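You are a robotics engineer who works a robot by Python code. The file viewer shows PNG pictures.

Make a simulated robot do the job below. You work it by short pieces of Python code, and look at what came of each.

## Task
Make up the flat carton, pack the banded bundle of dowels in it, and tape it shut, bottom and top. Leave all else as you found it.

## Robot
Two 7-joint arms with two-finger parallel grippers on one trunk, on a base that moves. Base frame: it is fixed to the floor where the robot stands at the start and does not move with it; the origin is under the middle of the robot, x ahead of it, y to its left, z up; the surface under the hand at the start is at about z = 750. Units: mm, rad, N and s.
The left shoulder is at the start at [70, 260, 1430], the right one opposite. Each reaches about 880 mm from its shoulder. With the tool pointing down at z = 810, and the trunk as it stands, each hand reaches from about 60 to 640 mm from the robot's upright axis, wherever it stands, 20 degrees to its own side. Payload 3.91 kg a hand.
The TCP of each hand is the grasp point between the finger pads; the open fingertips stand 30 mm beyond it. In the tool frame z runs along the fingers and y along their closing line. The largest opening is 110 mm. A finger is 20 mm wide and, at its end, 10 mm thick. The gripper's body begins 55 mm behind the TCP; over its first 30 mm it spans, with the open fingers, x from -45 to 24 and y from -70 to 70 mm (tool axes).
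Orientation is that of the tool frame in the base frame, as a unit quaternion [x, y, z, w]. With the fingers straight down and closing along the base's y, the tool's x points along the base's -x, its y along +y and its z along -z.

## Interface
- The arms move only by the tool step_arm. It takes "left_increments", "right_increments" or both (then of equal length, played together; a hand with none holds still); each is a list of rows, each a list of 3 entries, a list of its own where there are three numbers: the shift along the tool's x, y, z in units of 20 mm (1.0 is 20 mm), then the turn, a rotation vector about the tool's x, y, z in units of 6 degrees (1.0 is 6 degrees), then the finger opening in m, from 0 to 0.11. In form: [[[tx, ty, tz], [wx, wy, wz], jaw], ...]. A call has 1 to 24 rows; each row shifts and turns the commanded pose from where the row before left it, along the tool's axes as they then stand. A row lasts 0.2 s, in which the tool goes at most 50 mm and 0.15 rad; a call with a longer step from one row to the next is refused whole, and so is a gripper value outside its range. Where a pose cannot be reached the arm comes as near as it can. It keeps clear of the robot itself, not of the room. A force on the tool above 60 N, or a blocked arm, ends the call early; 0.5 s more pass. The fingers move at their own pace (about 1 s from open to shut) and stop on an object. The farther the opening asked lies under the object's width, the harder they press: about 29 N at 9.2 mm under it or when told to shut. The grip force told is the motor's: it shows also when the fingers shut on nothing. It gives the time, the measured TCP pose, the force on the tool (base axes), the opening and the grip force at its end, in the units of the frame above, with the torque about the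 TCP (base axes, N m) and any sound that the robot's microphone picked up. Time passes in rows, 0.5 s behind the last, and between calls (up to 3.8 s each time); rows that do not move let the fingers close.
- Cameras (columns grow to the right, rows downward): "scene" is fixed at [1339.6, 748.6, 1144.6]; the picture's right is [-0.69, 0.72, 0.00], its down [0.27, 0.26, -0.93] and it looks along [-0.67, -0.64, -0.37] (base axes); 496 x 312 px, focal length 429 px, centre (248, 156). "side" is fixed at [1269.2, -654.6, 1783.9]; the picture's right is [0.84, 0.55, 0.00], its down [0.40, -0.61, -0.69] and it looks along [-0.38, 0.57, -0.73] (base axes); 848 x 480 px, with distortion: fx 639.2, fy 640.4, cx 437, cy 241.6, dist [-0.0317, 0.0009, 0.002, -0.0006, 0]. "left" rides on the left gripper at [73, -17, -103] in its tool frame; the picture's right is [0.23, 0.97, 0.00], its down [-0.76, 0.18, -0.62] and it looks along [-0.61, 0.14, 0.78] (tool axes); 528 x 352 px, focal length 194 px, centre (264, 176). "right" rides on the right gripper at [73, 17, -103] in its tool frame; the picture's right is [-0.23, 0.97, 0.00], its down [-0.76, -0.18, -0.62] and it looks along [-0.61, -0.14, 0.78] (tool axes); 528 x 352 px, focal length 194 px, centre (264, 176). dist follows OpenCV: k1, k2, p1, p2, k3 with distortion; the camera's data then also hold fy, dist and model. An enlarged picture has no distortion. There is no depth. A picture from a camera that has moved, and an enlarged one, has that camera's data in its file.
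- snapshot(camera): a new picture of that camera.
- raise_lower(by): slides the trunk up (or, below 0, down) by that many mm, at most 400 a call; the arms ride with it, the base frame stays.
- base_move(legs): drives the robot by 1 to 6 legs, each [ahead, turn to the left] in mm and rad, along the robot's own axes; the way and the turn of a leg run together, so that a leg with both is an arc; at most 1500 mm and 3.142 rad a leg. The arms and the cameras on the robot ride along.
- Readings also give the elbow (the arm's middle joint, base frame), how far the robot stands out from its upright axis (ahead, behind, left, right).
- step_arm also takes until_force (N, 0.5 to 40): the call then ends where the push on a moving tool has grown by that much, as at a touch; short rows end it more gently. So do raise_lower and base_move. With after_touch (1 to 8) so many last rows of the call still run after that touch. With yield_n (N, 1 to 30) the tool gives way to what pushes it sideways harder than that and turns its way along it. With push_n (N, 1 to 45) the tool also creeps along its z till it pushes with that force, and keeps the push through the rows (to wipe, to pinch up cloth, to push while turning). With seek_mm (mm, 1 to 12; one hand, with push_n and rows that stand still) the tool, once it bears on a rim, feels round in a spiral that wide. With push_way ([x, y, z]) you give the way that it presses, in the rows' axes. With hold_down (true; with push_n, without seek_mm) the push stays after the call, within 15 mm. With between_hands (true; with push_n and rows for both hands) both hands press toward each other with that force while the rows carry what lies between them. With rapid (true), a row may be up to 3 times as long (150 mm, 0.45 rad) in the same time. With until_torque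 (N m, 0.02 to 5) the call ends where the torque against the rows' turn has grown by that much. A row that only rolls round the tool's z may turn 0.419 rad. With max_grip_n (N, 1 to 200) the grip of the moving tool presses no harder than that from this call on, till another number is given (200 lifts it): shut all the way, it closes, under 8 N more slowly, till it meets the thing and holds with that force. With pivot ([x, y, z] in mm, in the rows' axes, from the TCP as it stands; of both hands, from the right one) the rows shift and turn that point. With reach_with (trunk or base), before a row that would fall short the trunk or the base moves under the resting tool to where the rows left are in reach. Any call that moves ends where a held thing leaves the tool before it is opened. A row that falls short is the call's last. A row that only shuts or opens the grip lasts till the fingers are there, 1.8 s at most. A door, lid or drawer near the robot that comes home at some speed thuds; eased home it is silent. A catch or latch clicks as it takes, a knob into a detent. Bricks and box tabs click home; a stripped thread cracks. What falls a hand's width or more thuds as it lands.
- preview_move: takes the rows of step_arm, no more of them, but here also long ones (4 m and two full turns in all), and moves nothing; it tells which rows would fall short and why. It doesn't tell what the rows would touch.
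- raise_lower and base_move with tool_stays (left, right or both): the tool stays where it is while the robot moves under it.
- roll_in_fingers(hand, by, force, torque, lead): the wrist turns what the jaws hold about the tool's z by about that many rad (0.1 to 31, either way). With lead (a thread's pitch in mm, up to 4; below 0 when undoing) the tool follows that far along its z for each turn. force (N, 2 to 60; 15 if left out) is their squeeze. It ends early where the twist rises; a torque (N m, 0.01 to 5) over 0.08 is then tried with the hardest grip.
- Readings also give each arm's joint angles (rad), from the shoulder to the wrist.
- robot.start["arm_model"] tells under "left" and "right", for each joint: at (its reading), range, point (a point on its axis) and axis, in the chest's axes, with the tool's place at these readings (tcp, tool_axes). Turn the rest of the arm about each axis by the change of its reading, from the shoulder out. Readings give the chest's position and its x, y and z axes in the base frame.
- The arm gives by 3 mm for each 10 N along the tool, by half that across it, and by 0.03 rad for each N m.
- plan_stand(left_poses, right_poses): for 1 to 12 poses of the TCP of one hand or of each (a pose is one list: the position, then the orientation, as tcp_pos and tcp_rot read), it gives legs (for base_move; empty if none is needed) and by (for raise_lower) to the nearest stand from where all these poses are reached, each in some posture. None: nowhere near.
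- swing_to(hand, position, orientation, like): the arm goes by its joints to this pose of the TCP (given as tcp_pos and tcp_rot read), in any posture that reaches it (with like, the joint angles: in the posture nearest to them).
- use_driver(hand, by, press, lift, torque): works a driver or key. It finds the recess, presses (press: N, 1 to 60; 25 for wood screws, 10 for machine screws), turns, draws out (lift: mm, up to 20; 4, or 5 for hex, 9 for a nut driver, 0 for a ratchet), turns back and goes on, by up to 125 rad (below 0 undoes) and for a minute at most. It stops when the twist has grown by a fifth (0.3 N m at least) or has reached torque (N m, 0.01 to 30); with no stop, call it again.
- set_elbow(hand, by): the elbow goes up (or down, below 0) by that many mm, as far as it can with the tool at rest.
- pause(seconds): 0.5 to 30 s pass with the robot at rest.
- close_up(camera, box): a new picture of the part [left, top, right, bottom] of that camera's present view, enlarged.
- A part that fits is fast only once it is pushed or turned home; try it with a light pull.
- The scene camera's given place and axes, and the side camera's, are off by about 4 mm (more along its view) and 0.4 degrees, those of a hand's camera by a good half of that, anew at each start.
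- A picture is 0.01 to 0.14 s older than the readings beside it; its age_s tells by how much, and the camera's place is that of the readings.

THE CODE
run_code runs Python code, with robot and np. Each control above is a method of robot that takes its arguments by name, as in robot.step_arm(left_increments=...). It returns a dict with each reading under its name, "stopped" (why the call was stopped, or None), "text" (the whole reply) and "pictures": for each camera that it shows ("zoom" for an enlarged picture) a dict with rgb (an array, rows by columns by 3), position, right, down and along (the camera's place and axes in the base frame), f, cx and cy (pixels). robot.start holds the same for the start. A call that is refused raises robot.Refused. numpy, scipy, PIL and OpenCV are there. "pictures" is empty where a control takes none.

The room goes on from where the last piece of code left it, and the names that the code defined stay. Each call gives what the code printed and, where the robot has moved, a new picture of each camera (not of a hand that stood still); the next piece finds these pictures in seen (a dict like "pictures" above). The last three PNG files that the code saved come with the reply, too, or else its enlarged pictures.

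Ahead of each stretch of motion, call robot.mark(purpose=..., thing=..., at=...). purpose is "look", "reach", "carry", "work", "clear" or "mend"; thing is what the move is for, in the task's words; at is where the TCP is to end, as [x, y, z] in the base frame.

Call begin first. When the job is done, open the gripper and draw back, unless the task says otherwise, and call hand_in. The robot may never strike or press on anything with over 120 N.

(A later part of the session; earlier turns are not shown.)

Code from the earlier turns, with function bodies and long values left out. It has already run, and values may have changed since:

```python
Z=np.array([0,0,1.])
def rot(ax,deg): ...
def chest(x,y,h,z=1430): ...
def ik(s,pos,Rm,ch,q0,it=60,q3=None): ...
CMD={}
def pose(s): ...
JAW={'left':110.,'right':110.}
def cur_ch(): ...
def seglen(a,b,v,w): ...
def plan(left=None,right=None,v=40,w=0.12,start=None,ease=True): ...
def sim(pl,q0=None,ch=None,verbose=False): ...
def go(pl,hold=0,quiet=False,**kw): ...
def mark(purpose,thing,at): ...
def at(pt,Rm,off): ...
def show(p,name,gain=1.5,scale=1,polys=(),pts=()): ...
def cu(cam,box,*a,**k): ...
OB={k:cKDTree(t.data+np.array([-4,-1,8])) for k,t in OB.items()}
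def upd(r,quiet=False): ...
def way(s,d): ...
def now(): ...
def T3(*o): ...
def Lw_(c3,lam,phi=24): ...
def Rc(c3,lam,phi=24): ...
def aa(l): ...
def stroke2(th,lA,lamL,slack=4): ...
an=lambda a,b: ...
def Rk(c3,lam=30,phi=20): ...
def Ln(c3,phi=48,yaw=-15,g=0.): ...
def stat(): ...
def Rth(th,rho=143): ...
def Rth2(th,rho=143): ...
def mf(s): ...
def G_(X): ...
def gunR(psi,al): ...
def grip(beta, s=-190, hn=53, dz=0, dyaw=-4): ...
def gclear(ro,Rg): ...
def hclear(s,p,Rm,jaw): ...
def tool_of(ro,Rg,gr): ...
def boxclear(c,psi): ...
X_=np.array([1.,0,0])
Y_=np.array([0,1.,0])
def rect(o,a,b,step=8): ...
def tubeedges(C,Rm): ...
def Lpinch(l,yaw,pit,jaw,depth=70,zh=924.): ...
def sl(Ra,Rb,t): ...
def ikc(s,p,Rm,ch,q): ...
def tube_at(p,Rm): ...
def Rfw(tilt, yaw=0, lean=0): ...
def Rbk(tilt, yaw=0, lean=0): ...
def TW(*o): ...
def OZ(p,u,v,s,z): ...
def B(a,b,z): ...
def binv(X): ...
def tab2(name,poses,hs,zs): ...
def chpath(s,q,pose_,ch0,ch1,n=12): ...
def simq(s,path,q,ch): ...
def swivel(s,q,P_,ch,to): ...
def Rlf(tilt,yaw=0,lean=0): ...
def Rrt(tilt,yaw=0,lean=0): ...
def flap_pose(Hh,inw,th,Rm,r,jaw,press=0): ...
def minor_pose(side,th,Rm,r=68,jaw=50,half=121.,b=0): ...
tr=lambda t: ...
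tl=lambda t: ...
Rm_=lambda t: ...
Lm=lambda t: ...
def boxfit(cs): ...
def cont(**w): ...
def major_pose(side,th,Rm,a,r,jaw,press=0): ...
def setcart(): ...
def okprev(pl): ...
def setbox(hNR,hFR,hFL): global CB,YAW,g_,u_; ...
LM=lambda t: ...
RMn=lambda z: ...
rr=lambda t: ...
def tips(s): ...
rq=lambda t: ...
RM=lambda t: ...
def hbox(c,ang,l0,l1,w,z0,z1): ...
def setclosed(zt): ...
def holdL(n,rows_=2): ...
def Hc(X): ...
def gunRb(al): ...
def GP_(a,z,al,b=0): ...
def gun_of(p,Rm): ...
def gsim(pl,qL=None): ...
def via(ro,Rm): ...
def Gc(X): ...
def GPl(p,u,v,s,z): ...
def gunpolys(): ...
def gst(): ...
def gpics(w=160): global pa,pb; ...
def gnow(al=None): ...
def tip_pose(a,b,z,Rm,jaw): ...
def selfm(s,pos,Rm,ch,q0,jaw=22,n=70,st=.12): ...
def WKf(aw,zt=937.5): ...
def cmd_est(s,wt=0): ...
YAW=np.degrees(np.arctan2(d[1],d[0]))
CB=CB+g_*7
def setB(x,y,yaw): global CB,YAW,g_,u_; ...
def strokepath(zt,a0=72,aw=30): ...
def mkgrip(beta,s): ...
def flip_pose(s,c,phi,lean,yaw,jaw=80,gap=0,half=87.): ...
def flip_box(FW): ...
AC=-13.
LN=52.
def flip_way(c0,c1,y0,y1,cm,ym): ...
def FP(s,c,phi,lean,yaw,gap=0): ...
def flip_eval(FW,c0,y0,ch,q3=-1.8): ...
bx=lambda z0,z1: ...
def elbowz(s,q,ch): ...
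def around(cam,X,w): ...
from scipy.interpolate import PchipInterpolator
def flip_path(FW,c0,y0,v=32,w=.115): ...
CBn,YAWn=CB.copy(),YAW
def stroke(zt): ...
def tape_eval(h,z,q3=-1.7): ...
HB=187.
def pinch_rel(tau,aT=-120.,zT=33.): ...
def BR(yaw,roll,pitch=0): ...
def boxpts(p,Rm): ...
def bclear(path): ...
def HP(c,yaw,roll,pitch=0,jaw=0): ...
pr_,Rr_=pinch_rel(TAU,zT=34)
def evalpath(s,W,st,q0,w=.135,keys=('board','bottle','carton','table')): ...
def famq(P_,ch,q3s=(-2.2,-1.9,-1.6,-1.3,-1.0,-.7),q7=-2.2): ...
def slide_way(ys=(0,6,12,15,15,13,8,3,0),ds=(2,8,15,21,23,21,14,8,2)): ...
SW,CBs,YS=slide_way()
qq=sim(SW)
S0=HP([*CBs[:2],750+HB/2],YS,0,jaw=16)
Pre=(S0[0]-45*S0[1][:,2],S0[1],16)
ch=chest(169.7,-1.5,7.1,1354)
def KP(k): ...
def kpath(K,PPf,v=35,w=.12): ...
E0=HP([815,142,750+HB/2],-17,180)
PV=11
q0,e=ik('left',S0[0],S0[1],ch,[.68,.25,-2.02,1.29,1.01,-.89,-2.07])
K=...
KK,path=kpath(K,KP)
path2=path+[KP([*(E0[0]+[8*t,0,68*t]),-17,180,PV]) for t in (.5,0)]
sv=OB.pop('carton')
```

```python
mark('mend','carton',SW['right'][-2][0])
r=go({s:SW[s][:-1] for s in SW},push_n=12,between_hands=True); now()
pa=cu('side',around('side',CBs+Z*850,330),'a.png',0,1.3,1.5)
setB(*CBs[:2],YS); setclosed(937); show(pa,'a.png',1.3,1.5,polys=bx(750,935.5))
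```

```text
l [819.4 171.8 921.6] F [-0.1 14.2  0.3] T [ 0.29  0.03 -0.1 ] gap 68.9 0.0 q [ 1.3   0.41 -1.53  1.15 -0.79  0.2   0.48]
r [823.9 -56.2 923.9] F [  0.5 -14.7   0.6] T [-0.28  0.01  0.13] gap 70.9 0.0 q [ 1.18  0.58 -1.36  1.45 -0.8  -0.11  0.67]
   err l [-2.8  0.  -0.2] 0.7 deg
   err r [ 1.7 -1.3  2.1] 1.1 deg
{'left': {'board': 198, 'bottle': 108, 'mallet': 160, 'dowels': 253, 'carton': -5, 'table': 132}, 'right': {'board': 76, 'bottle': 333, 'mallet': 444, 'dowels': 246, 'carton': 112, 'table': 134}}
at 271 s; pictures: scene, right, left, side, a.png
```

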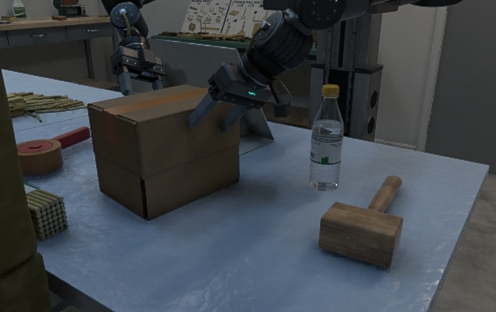

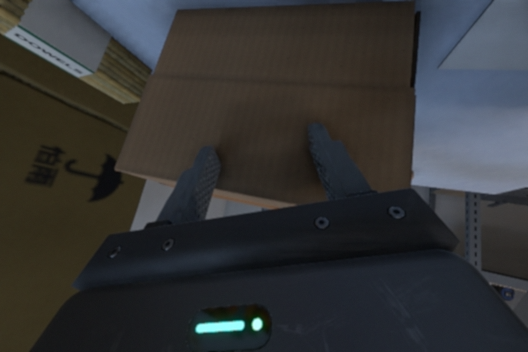

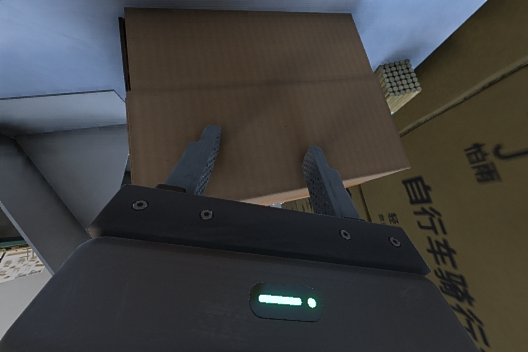

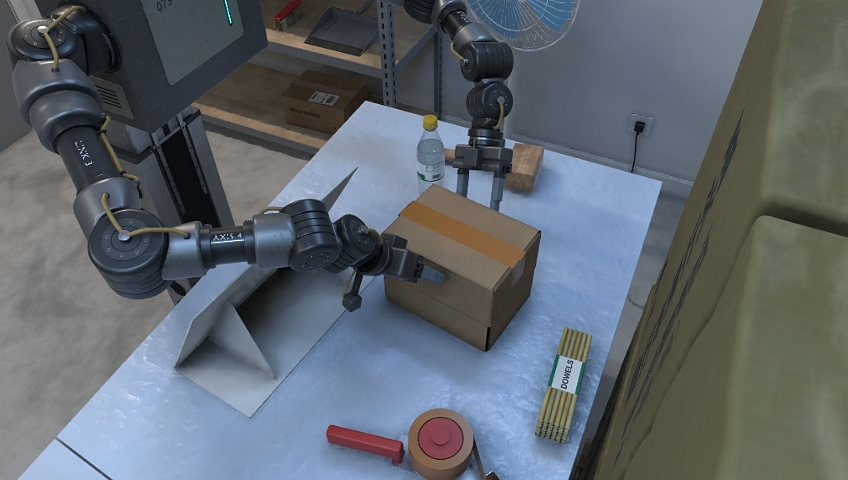

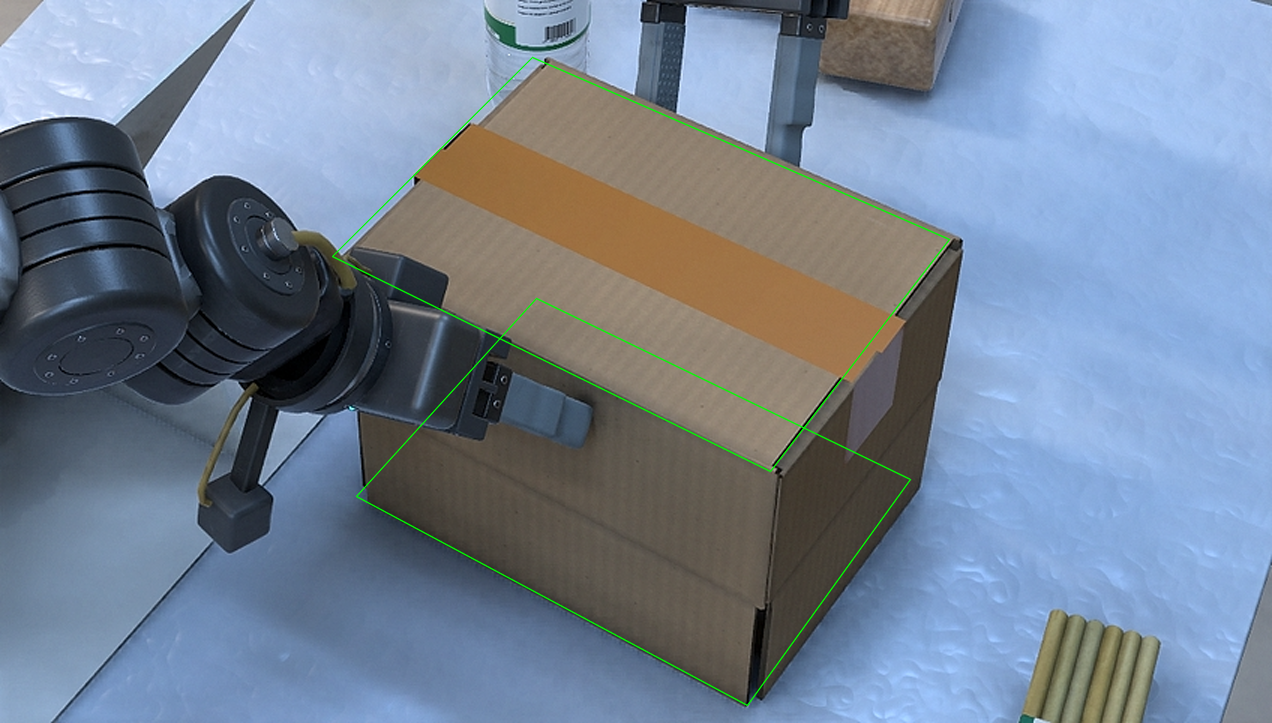

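```python
mark('clear','carton',SW['left'][-1][0]+Z*90)
r=go(plan(left=[SW['left'][-1]],right=[SW['right'][-1]],v=10,ease=False))
r=robot.raise_lower(by=90); upd(r); print(cur_ch()[0])
pa=cu('side',around('side',CBs+Z*850,340),'a.png',0,1.3,1.5)
pb=cu('scene',around('scene',CBs+Z*850,250),'b.png',0,1.9,2.5)
```

```text
l [823.  184.2 922.5] F [ 0.9 -0.3  0.4] T [0.   0.01 0.01] gap 68.9 0.1 q [ 1.31  0.42 -1.53  1.11 -0.79  0.26  0.44]
r [822.3 -66.3 919.6] F [-0.9 -0.6  0.6] T [0.01 0.02 0.03] gap 70.9 0.1 q [ 1.16  0.62 -1.35  1.46 -0.78 -0.07  0.64]
   err l [ 0.8 -5.6  0.7] 0.7 deg
   err r [ 0.1  6.6 -2.2] 1.1 deg
l [ 822.8  183.5 1012.8] F [0.2 0.1 0.1] T [ 0.    0.   -0.02] gap 68.9 0.1 q [ 1.31  0.43 -1.55  1.12 -0.78  0.26  0.45]
r [ 822.   -66.2 1008.9] F [0.1 0.6 0.4] T [-0.03 -0.01  0.01] gap 70.9 0.1 q [ 1.17  0.62 -1.36  1.46 -0.77 -0.07  0.65]
[ 169.2   -0.8 1351.4]
at 273 s; pictures: scene, right, left, side, a.png, b.png
```

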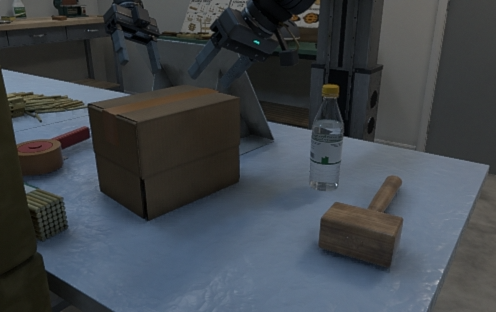

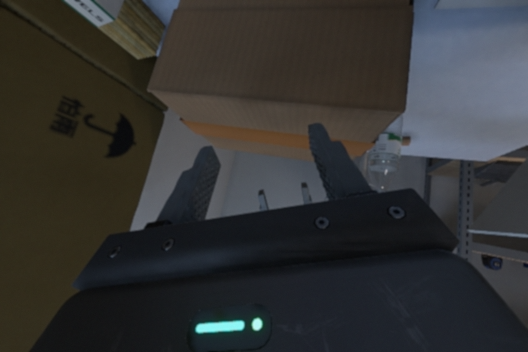

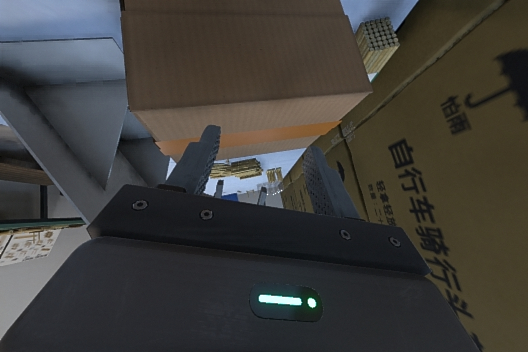

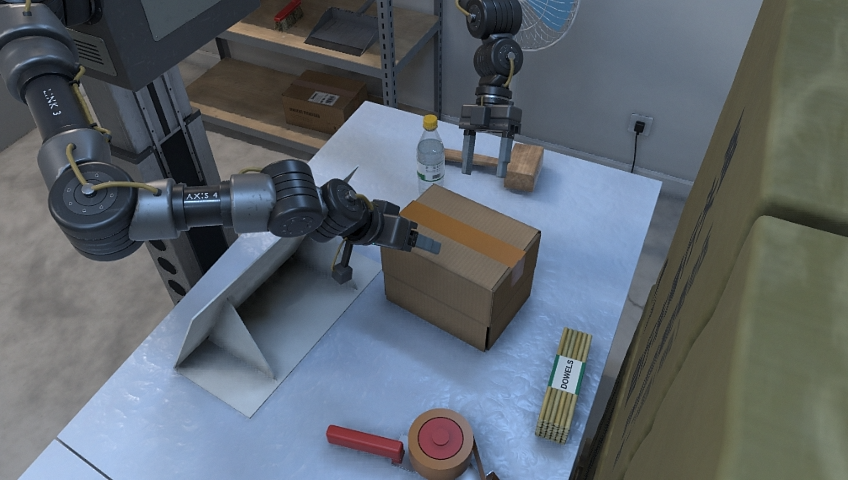

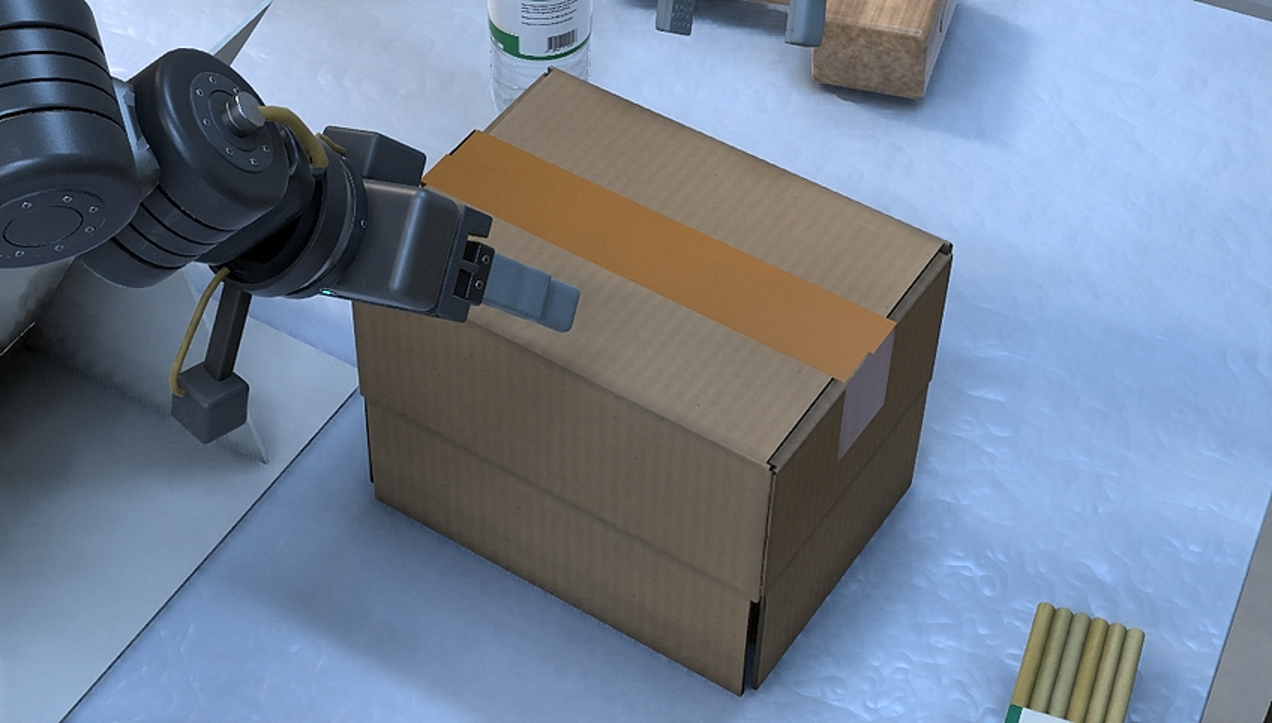

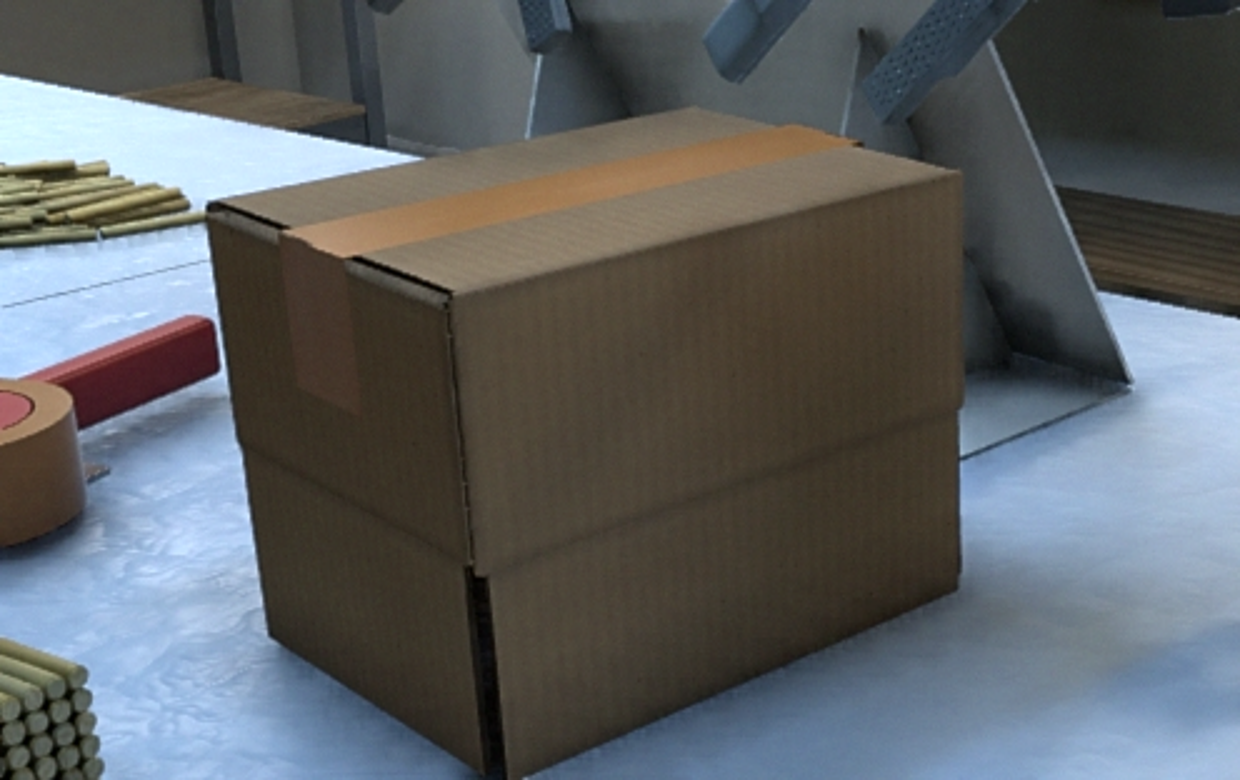

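```python
print('NL',TW((pa,549,69,1.5),(pb,960,170,2.5)),'FL',TW((pa,951,246,1.5),(pb,451,294,2.5)),'FR',TW((pa,772,470,1.5),(pb,207,208,2.5)))
print(OZ(pa,376,498,1.5,750),OZ(pa,741,695,1.5,750),OZ(pb,956,589,2.5,750))
print(OZ(pa,549,69,1.5,936),OZ(pa,951,246,1.5,936),OZ(pa,772,470,1.5,936))
setB(848,58.5,0.3); setclosed(937); ch=cur_ch()
S0=HP([849,58.5,750+HB/2],.3,0,jaw=16); Pre=(S0[0]-48*S0[1][:,2],S0[1],16)
RT=Rrt(0,YAW,42); Rtop=lambda z:(at(B(-25,-38,z),RT,[10,0,30]),RT,70)
WL=[(B(-85,112,1003),Rfw(65,0,-30),30),(B(-176,88,930),Rfw(70,0,-15),16),Pre]
Rc=(*pose('right'),70)
WR=[((Rc[0]*.6+Rtop(975)[0]*.4),sl(Rc[1],RT,.6),70),Rtop(962),Rtop(941)]
pl=plan(left=WL,right=WR,w=.13); sim(pl); okprev(pl)
```

```text
NL (array([731.5, 145.3, 938.3]), [0.3, 0.3]) FL (array([973. , 144.9, 937.7]), [0.4, 0.4]) FR (array([970.1, -28.4, 936. ]), [0.3, 0.3])
[730.6 -28.5 750. ] [965.2 -29.1 750. ] [734.1 144.1 750. ]
[730.4 147.1 936. ] [972.8 146.2 936. ] [969.8 -28.1 936. ]
sim left 25 rows err 0 margin 0.33 {'board': 50, 'bottle': 37, 'mallet': 187, 'dowels': 303, 'carton': 11, 'table': 34} end [ 0.67  0.23 -2.03  1.25  1.   -0.89 -2.04]
sim right 25 rows err 0 margin 0.51 {'board': 105, 'bottle': 279, 'mallet': 398, 'dowels': 255, 'carton': 6, 'table': 193} end [ 1.21  0.31 -1.42  0.95 -0.93  0.27  0.7 ]
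   arm-arm 124
preview: every row is in reach
at 273 s; pictures: scene, side
```

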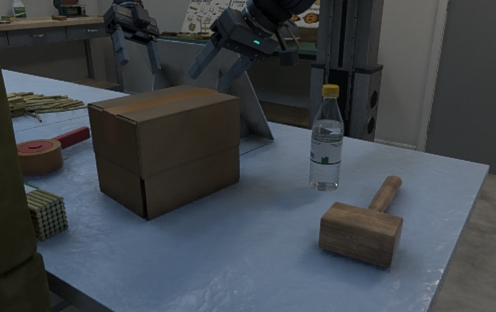

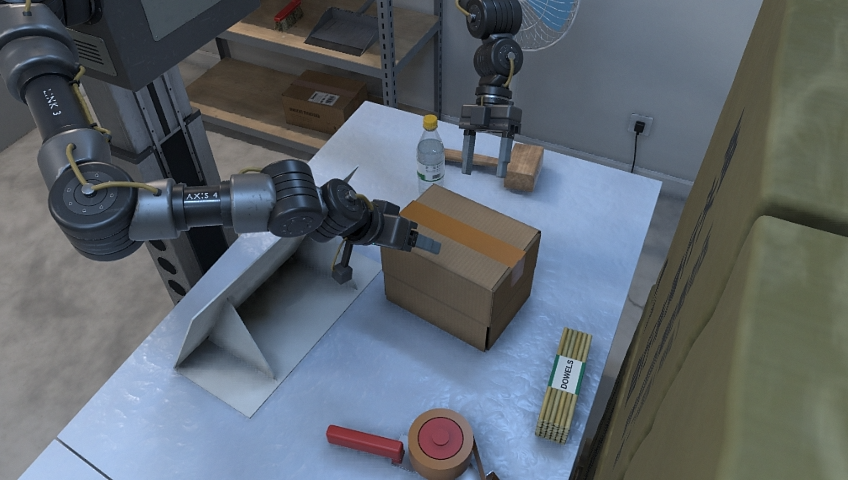

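```python
setB(850,58.7,0); setclosed(937)
S0=HP([851.5,58.7,750+HB/2],0,0,jaw=16); Pre=(S0[0]-52*S0[1][:,2],S0[1],16)
WL=[(B(-88,112,1008),Rfw(65,0,-30),30),(B(-180,88,935),Rfw(70,0,-15),16),Pre]
WR=[((Rc[0]*.6+Rtop(975)[0]*.4),sl(Rc[1],RT,.6),70),Rtop(962),Rtop(942)]
PLa=plan(left=WL,right=WR,w=.13); sim({'left':PLa['left']},verbose=True)
mark('reach','carton flap',S0[0])
r=go({s:PLa[s][:19] for s in PLa}); now()
```

```text
[ 823.  183. 1013.] [ 1.32  0.43 -1.56  1.15 -0.76  0.23  0.42] 0 {'board': 196, 'bottle': 133, 'mallet': 234, 'dowels': 303, 'carton': 43, 'table': 221}
    [ 822.  183. 1013.] [ 1.33  0.45 -1.59  1.2  -0.73  0.17  0.35] 0 {'board': 199, 'bottle': 130, 'mallet': 240, 'dowels': 305, 'carton': 43, 'table': 218}
    [ 822.  183. 1013.] [ 1.34  0.46 -1.61  1.26 -0.69  0.1   0.27] 0 {'board': 203, 'bottle': 127, 'mallet': 246, 'dowels': 307, 'carton': 42, 'table': 216}
    [ 821.  183. 1013.] [ 1.34  0.47 -1.64  1.31 -0.65  0.03  0.19] 0 {'board': 199, 'bottle': 124, 'mallet': 252, 'dowels': 310, 'carton': 42, 'table': 214}
    [ 819.  183. 1013.] [ 1.35  0.49 -1.67  1.36 -0.61 -0.03  0.11] 0 {'board': 193, 'bottle': 121, 'mallet': 259, 'dowels': 313, 'carton': 43, 'table': 214}
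    [ 817.  182. 1012.] [ 1.35  0.5  -1.7   1.41 -0.57 -0.1   0.02] 0 {'board': 187, 'bottle': 118, 'mallet': 259, 'dowels': 316, 'carton': 45, 'table': 214}
    [ 815.  182. 1012.] [ 1.36  0.51 -1.73  1.46 -0.51 -0.17 -0.07] 0 {'board': 181, 'bottle': 115, 'mallet': 257, 'dowels': 319, 'carton': 46, 'table': 214}
    [ 812.  181. 1012.] [ 1.36  0.52 -1.76  1.51 -0.46 -0.23 -0.18] 0 {'board': 176, 'bottle': 112, 'mallet': 254, 'dowels': 322, 'carton': 48, 'table': 215}
    [ 809.  181. 1012.] [ 1.35  0.54 -1.79  1.55 -0.4  -0.29 -0.29] 0 {'board': 171, 'bottle': 108, 'mallet': 252, 'dowels': 326, 'carton': 49, 'table': 215}
    [ 805.  180. 1012.] [ 1.35  0.55 -1.82  1.59 -0.33 -0.35 -0.41] 0 {'board': 167, 'bottle': 105, 'mallet': 250, 'dowels': 330, 'carton': 50, 'table': 217}
    [ 801.  179. 1011.] [ 1.34  0.56 -1.85  1.62 -0.25 -0.4  -0.54] 0 {'board': 163, 'bottle': 102, 'mallet': 249, 'dowels': 333, 'carton': 52, 'table': 218}
    [ 797.  178. 1011.] [ 1.34  0.57 -1.88  1.65 -0.16 -0.44 -0.68] 0 {'board': 160, 'bottle': 98, 'mallet': 247, 'dowels': 334, 'carton': 53, 'table': 221}
    [ 792.  177. 1011.] [ 1.33  0.58 -1.92  1.68 -0.07 -0.47 -0.83] 0 {'board': 153, 'bottle': 95, 'mallet': 246, 'dowels': 337, 'carton': 54, 'table': 223}
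    [ 786.  176. 1010.] [ 1.31  0.59 -1.95  1.7   0.03 -0.49 -0.99] 0 {'board': 143, 'bottle': 91, 'mallet': 246, 'dowels': 340, 'carton': 54, 'table': 225}
    [ 780.  175. 1010.] [ 1.3   0.59 -1.99  1.72  0.14 -0.51 -1.15] 0 {'board': 134, 'bottle': 83, 'mallet': 245, 'dowels': 344, 'carton': 55, 'table': 228}
    [ 773.  173. 1009.] [ 1.28  0.6  -2.02  1.73  0.24 -0.51 -1.31] 0 {'board': 126, 'bottle': 75, 'mallet': 246, 'dowels': 348, 'carton': 55, 'table': 231}
    [ 766.  172. 1008.] [ 1.27  0.6  -2.06  1.74  0.34 -0.49 -1.48] 0 {'board': 120, 'bottle': 66, 'mallet': 246, 'dowels': 352, 'carton': 56, 'table': 233}
    [ 755.  169. 1006.] [ 1.24  0.6  -2.08  1.77  0.44 -0.55 -1.61] 0 {'board': 109, 'bottle': 61, 'mallet': 249, 'dowels': 360, 'carton': 53, 'table': 233}
    [720. 160. 987.] [ 1.13  0.58 -2.1   1.85  0.65 -0.7  -1.83] 0 {'board': 83, 'bottle': 45, 'mallet': 236, 'dowels': 380, 'carton': 34, 'table': 215}
    [682. 150. 958.] [ 0.98  0.51 -2.12  1.86  0.96 -0.78 -2.12] 0 {'board': 67, 'bottle': 38, 'mallet': 223, 'dowels': 402, 'carton': 19, 'table': 184}
    [670. 147. 928.] [ 0.87  0.45 -2.12  1.78  1.12 -0.81 -2.25] 0 {'board': 57, 'bottle': 47, 'mallet': 218, 'dowels': 404, 'carton': 26, 'table': 154}
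    [671. 146. 895.] [ 0.81  0.39 -2.1   1.66  1.14 -0.85 -2.24] 0 {'board': 52, 'bottle': 44, 'mallet': 205, 'dowels': 396, 'carton': 27, 'table': 124}
    [674. 145. 857.] [ 0.75  0.33 -2.08  1.51  1.11 -0.88 -2.18] 0 {'board': 50, 'bottle': 45, 'mallet': 193, 'dowels': 386, 'carton': 25, 'table': 87}
    [680. 144. 824.] [ 0.7   0.27 -2.05  1.36  1.05 -0.89 -2.1 ] 0 {'board': 57, 'bottle': 49, 'mallet': 187, 'dowels': 377, 'carton': 18, 'table': 53}
    [684. 144. 806.] [ 0.68  0.24 -2.02  1.27  1.   -0.88 -2.05] 0 {'board': 63, 'bottle': 51, 'mallet': 186, 'dowels': 373, 'carton': 14, 'table': 35}
sim left 25 rows err 0 margin 0.33 {'board': 50, 'bottle': 38, 'mallet': 186, 'dowels': 303, 'carton': 14, 'table': 35} end [ 0.68  0.24 -2.02  1.27  1.   -0.88 -2.05]
   arm-arm 177
l [ 755.2  170.2 1006.7] F [-0.3 -0.3  0.2] T [ 0.02  0.05 -0.03] gap 28.1 0.0 q [ 1.23  0.61 -2.06  1.77  0.43 -0.55 -1.62]
r [ 823.2  -33.2 1007.2] F [0.4 0.2 0.7] T [ 0.01 -0.01 -0.01] gap 70.9 0.0 q [ 1.22  0.48 -1.36  1.23 -0.92  0.13  0.73]
   err l [0.1 1.2 1.1] 0.3 deg
   err r [-0.2 -0.1  0.9] 0.3 deg
{'left': {'board': 110, 'bottle': 62, 'mallet': 250, 'dowels': 361, 'carton': 55, 'table': 234}, 'right': {'board': 121, 'bottle': 323, 'mallet': 449, 'dowels': 284, 'carton': 39, 'table': 226}}
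at 278 s; pictures: scene, right, left, side
```

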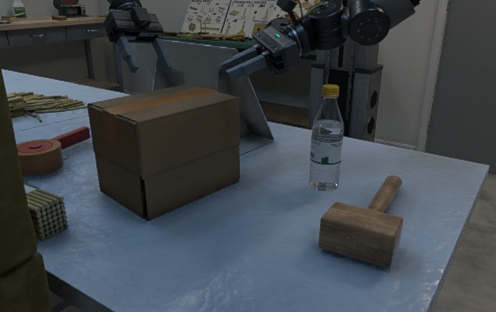

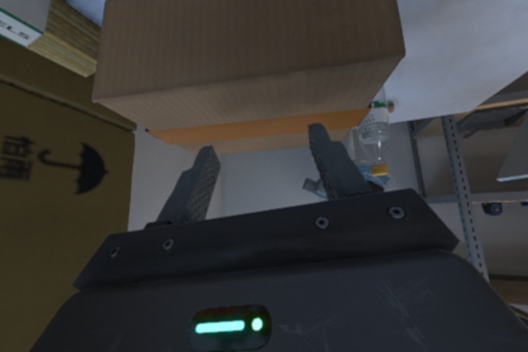

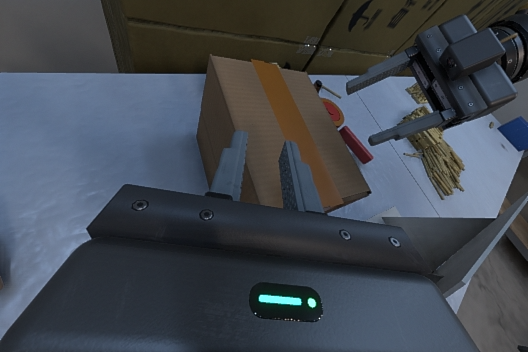

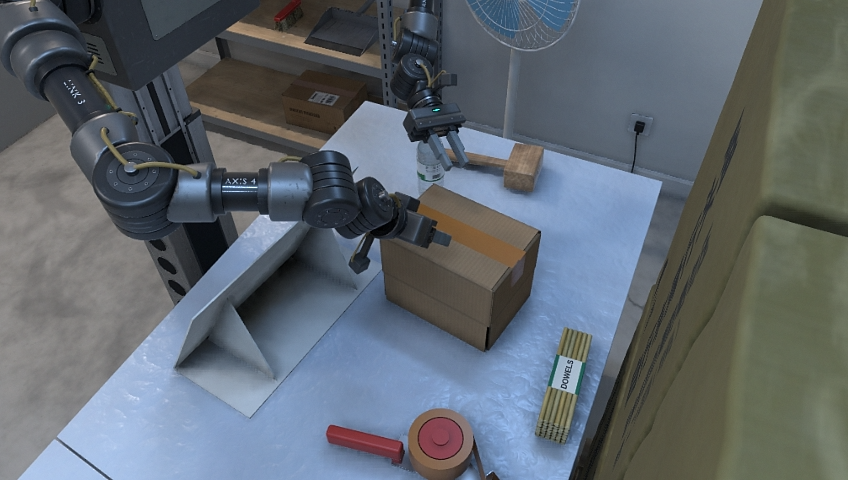

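```python
pl=plan(left=[PLa['left'][20],PLa['left'][22],Pre],right=[PLa['right'][20],PLa['right'][22],Rtop(941)],start={s:CMD[s] for s in CMD},v=30)
sim(pl); r=go(pl); now()
pc=cu('left',[150,40,390,200],'c.png',0,1.5,2); show(pc,'c.png',1.5,2,polys=[[np.array([734.5,144.2,750]),np.array([734.5,144.2,836])]],pts=[S0[0]+S0[1]@np.array([10,y,30.]) for y in (-8,8)])
pb=cu('scene',around('scene',[720,144,810],120),'b.png',0,2.2,2.5)
```

```text
sim left 10 rows err 0 margin 0.34 {'board': 50, 'bottle': 37, 'mallet': 186, 'dowels': 371, 'carton': 14, 'table': 35} end [ 0.66  0.24 -2.01  1.26  0.99 -0.87 -2.05]
sim right 10 rows err 0 margin 0.52 {'board': 121, 'bottle': 279, 'mallet': 397, 'dowels': 253, 'carton': 6, 'table': 193} end [ 1.21  0.3  -1.42  0.93 -0.93  0.28  0.69]
   arm-arm 125
l [682.9 144.2 805.5] F [ 0.  -0.7  0.1] T [ 0.   -0.01  0.02] gap 15.8 0.1 q [ 0.66  0.24 -2.01  1.26  1.01 -0.87 -2.07]
r [822.8   6.4 970. ] F [ 0.  -0.3  1. ] T [-0.01  0.   -0.01] gap 70.9 0.2 q [ 1.2   0.31 -1.4   0.96 -0.93  0.26  0.7 ]
   err l [-1.5  0.  -0.5] 0.3 deg
   err r [-2.3 -1.7  0. ] 0.4 deg
{'left': {'board': 64, 'bottle': 50, 'mallet': 184, 'dowels': 375, 'carton': 15, 'table': 36}, 'right': {'board': 122, 'bottle': 280, 'mallet': 398, 'dowels': 254, 'carton': 7, 'table': 194}}
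at 280 s; pictures: scene, right, left, side, c.png, b.png
```

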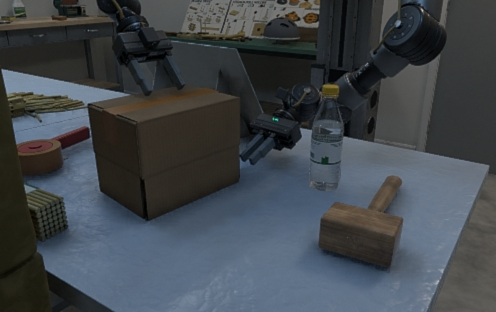

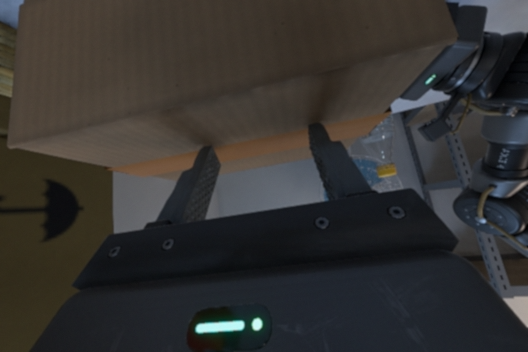

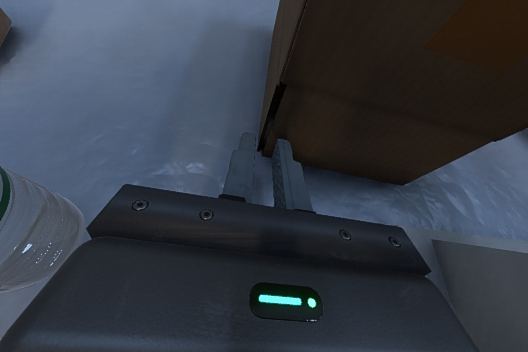

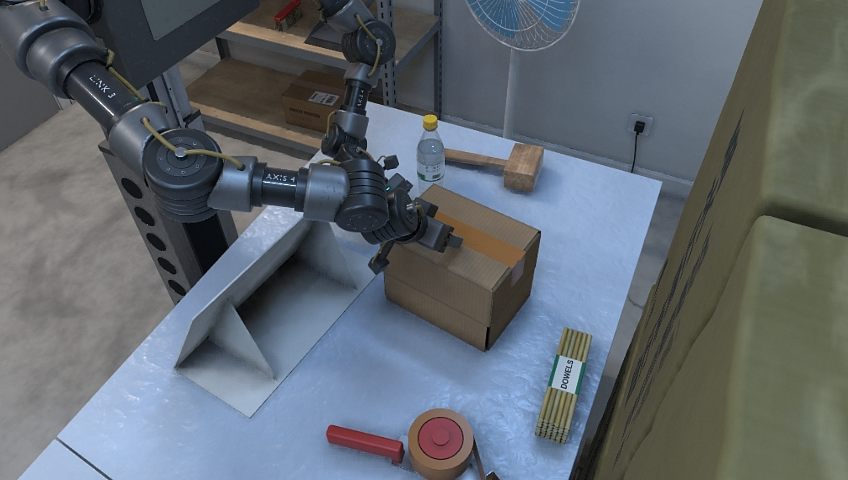

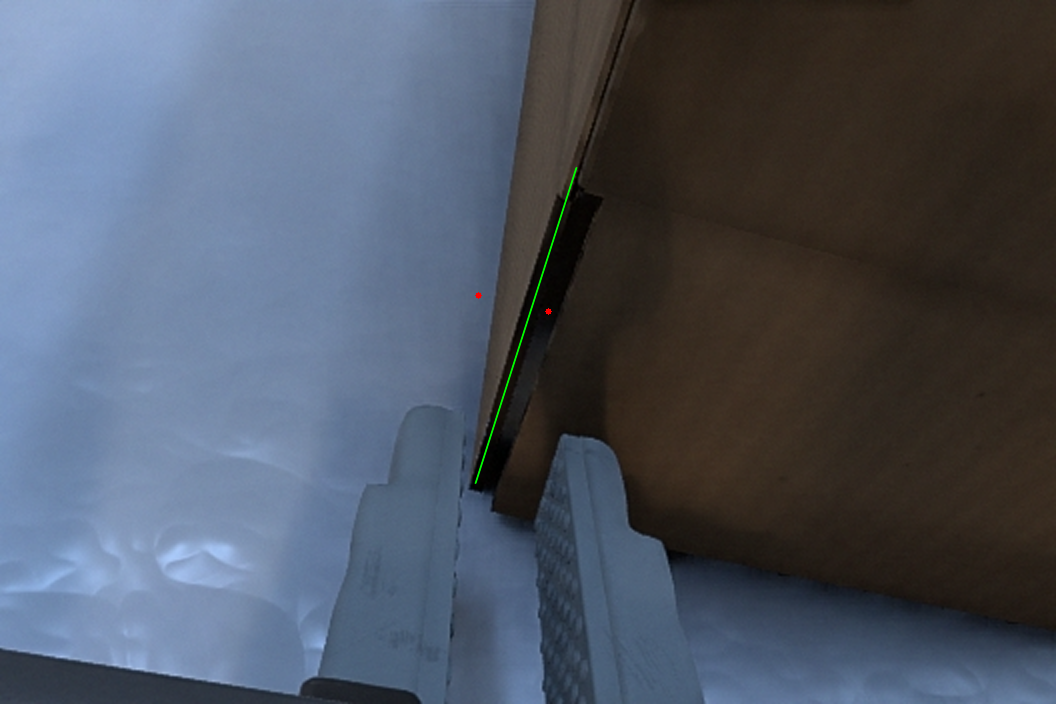

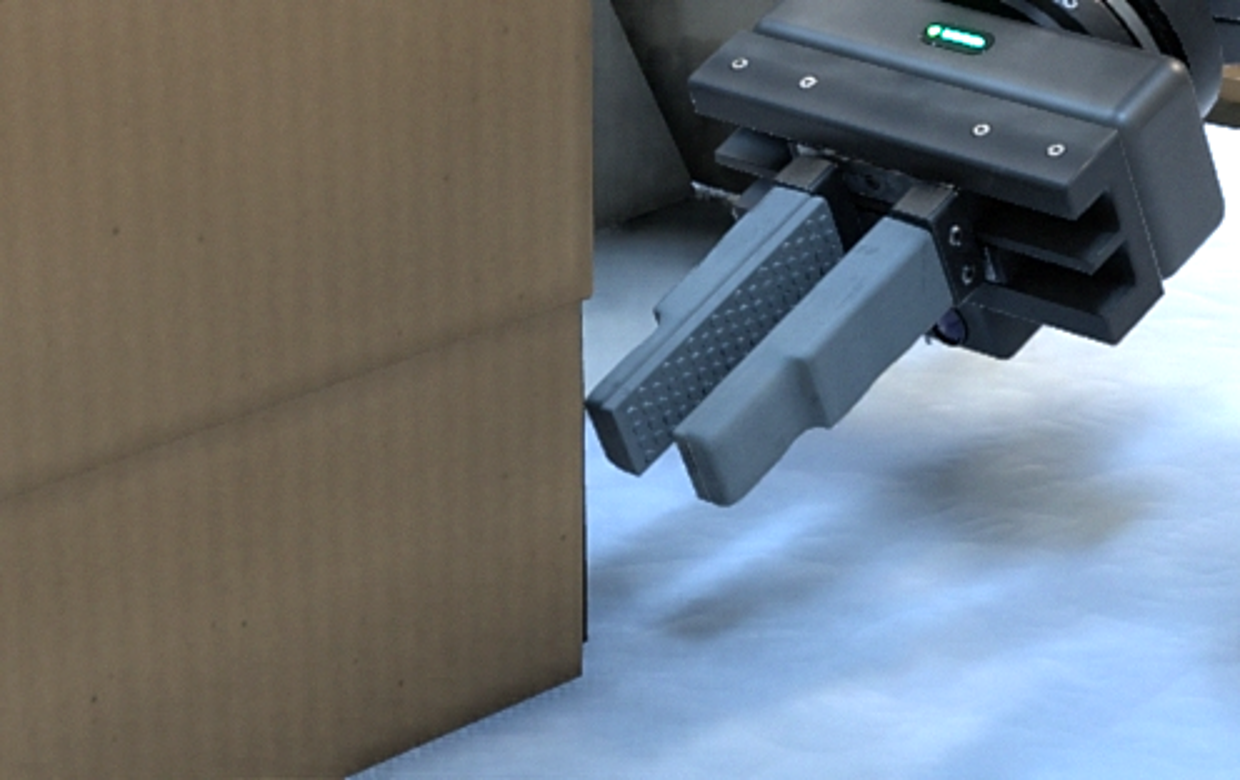

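```python
def holdH(s,n,rows_=2):
    r=robot.step_arm(**{s+'_increments':[[[0,0,0],[0,0,0],JAW[s]/1000]]*rows_},push_n=n,push_way=way(s,-Z),hold_down=True); upd(r); return r
mark('work','carton',Rtop(937)[0])
r=holdH('right',9,3)
mark('reach','carton flap',S0[0])
pl=plan(left=[(np.array([700,144.2,788]),S0[1],16),(S0[0],S0[1],16)],start={'left':CMD['left']},v=11)
r=go(pl)
pc=cu('left',[150,40,390,200],'c.png',0,1.8,2)
pb=cu('scene',around('scene',[760,144,830],160),'b.png',0,2.2,2.5)
```

```text
l [682.5 146.5 805.5] F [-0.3 -0.3  0.5] T [-0.02 -0.02  0.01] gap 15.8 0.0 q [ 0.66  0.24 -2.01  1.26  1.   -0.86 -2.07]
r [823.7   6.4 967.5] F [ 0.2 -1.8  9. ] T [0.08 0.06 0.08] gap 70.5 0.0 q [ 1.2   0.3  -1.41  0.93 -0.92  0.27  0.68]
  | left_mean force: [-0.55, -0.08, 0.17] / right_mean force: [1.04, -0.26, 4.56]
l [728.  146.9 785. ] F [-5.4  2.5  1.2] T [ 0.02 -0.04  0.02] gap 15.5 0.0 q [ 0.66  0.18 -1.91  1.03  0.78 -0.74 -1.89]
r [825.2   6.  967.4] F [ 3.5 -2.9  9.3] T [ 0.    0.09 -0.04] gap 70.4 0.0 q [ 1.2   0.3  -1.41  0.93 -0.92  0.27  0.68]
   err l [-3.5  2.7  1. ] 0.4 deg
at 283 s; pictures: scene, right, left, side, c.png, b.png
```

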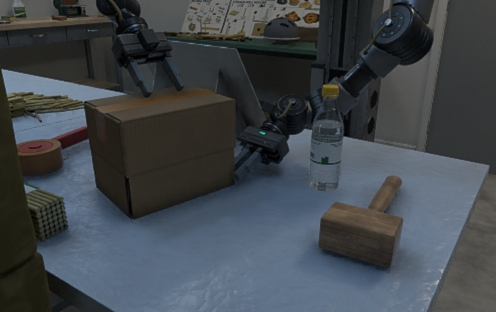

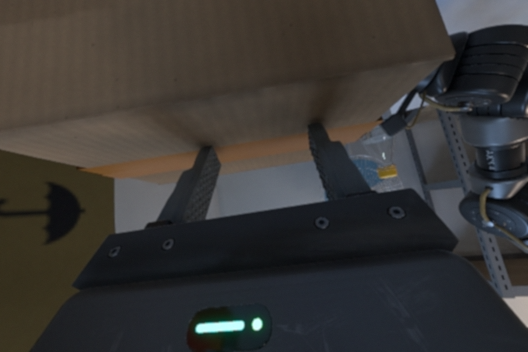

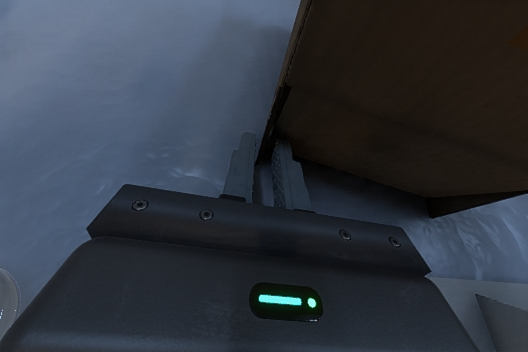

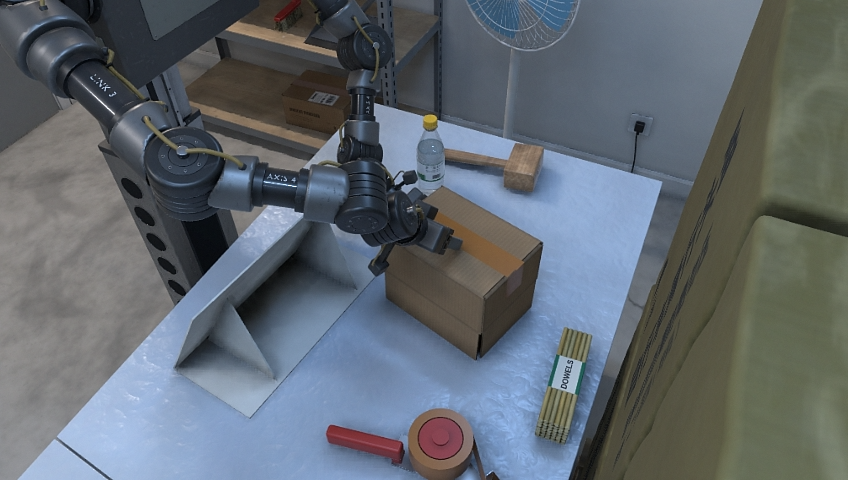

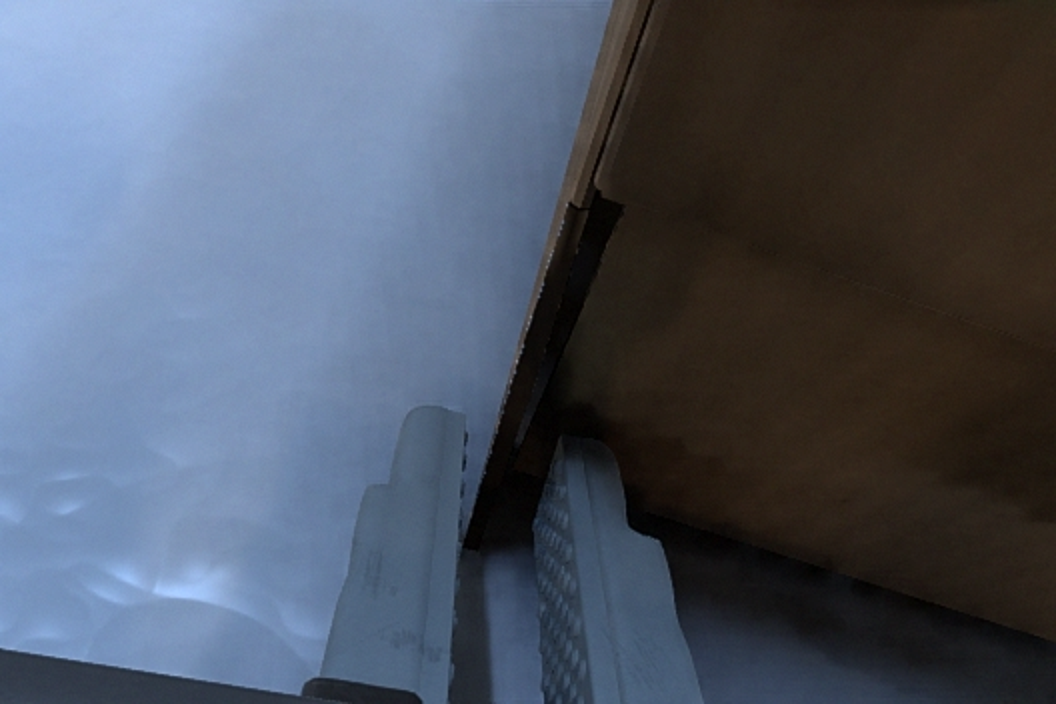

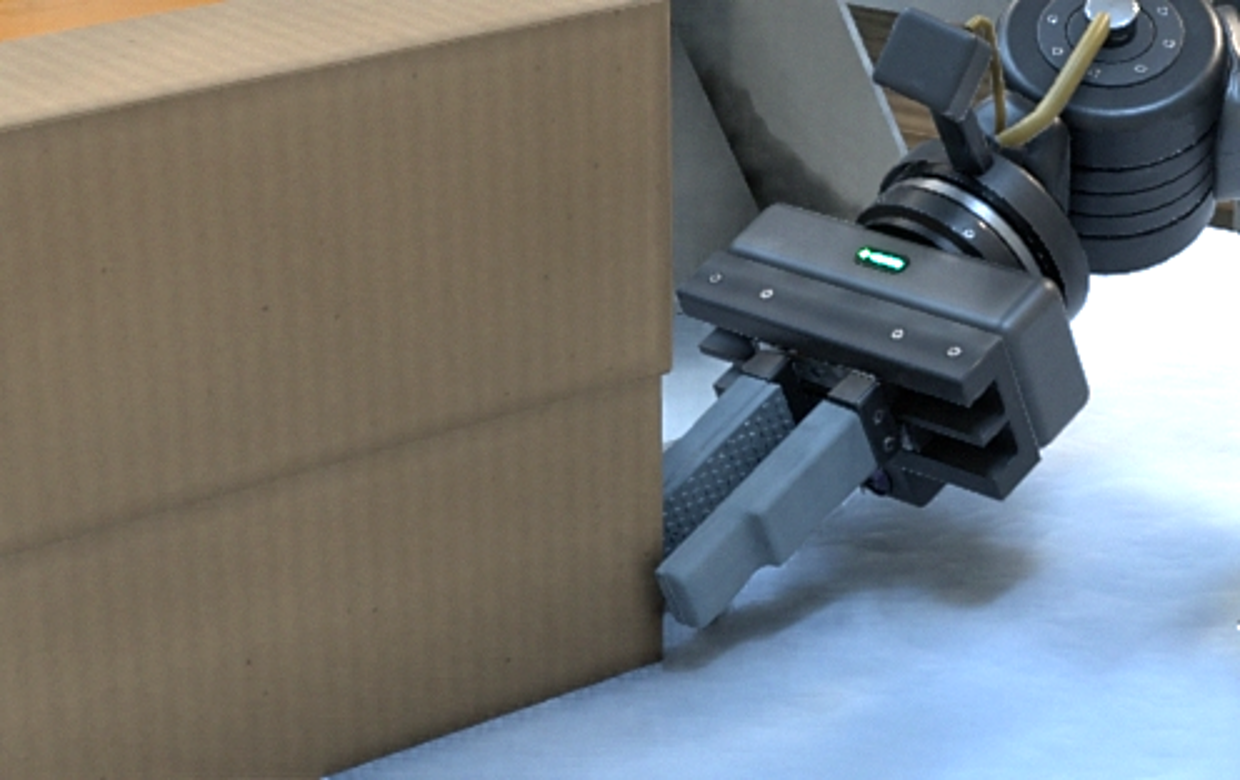

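```python
pa=cu('side',around('side',CB+Z*850,360),'a.png',0,1.3,1.5)
pb2=cu('scene',around('scene',CB+Z*840,270),'b.png',0,1.9,2.5)
print('flap bottom corner',TW((pc,470,548,2),(pb,662,659,2.5)),'top',TW((pc,574,206,2),(pb,662,376,2.5)))
```

```text
flap bottom corner (array([752.9, 148.2, 750.7]), [1.1, 1.1]) top (array([751.7, 149.4, 834.4]), [0.3, 0.3])
at 283 s; pictures: a.png, b.png
```

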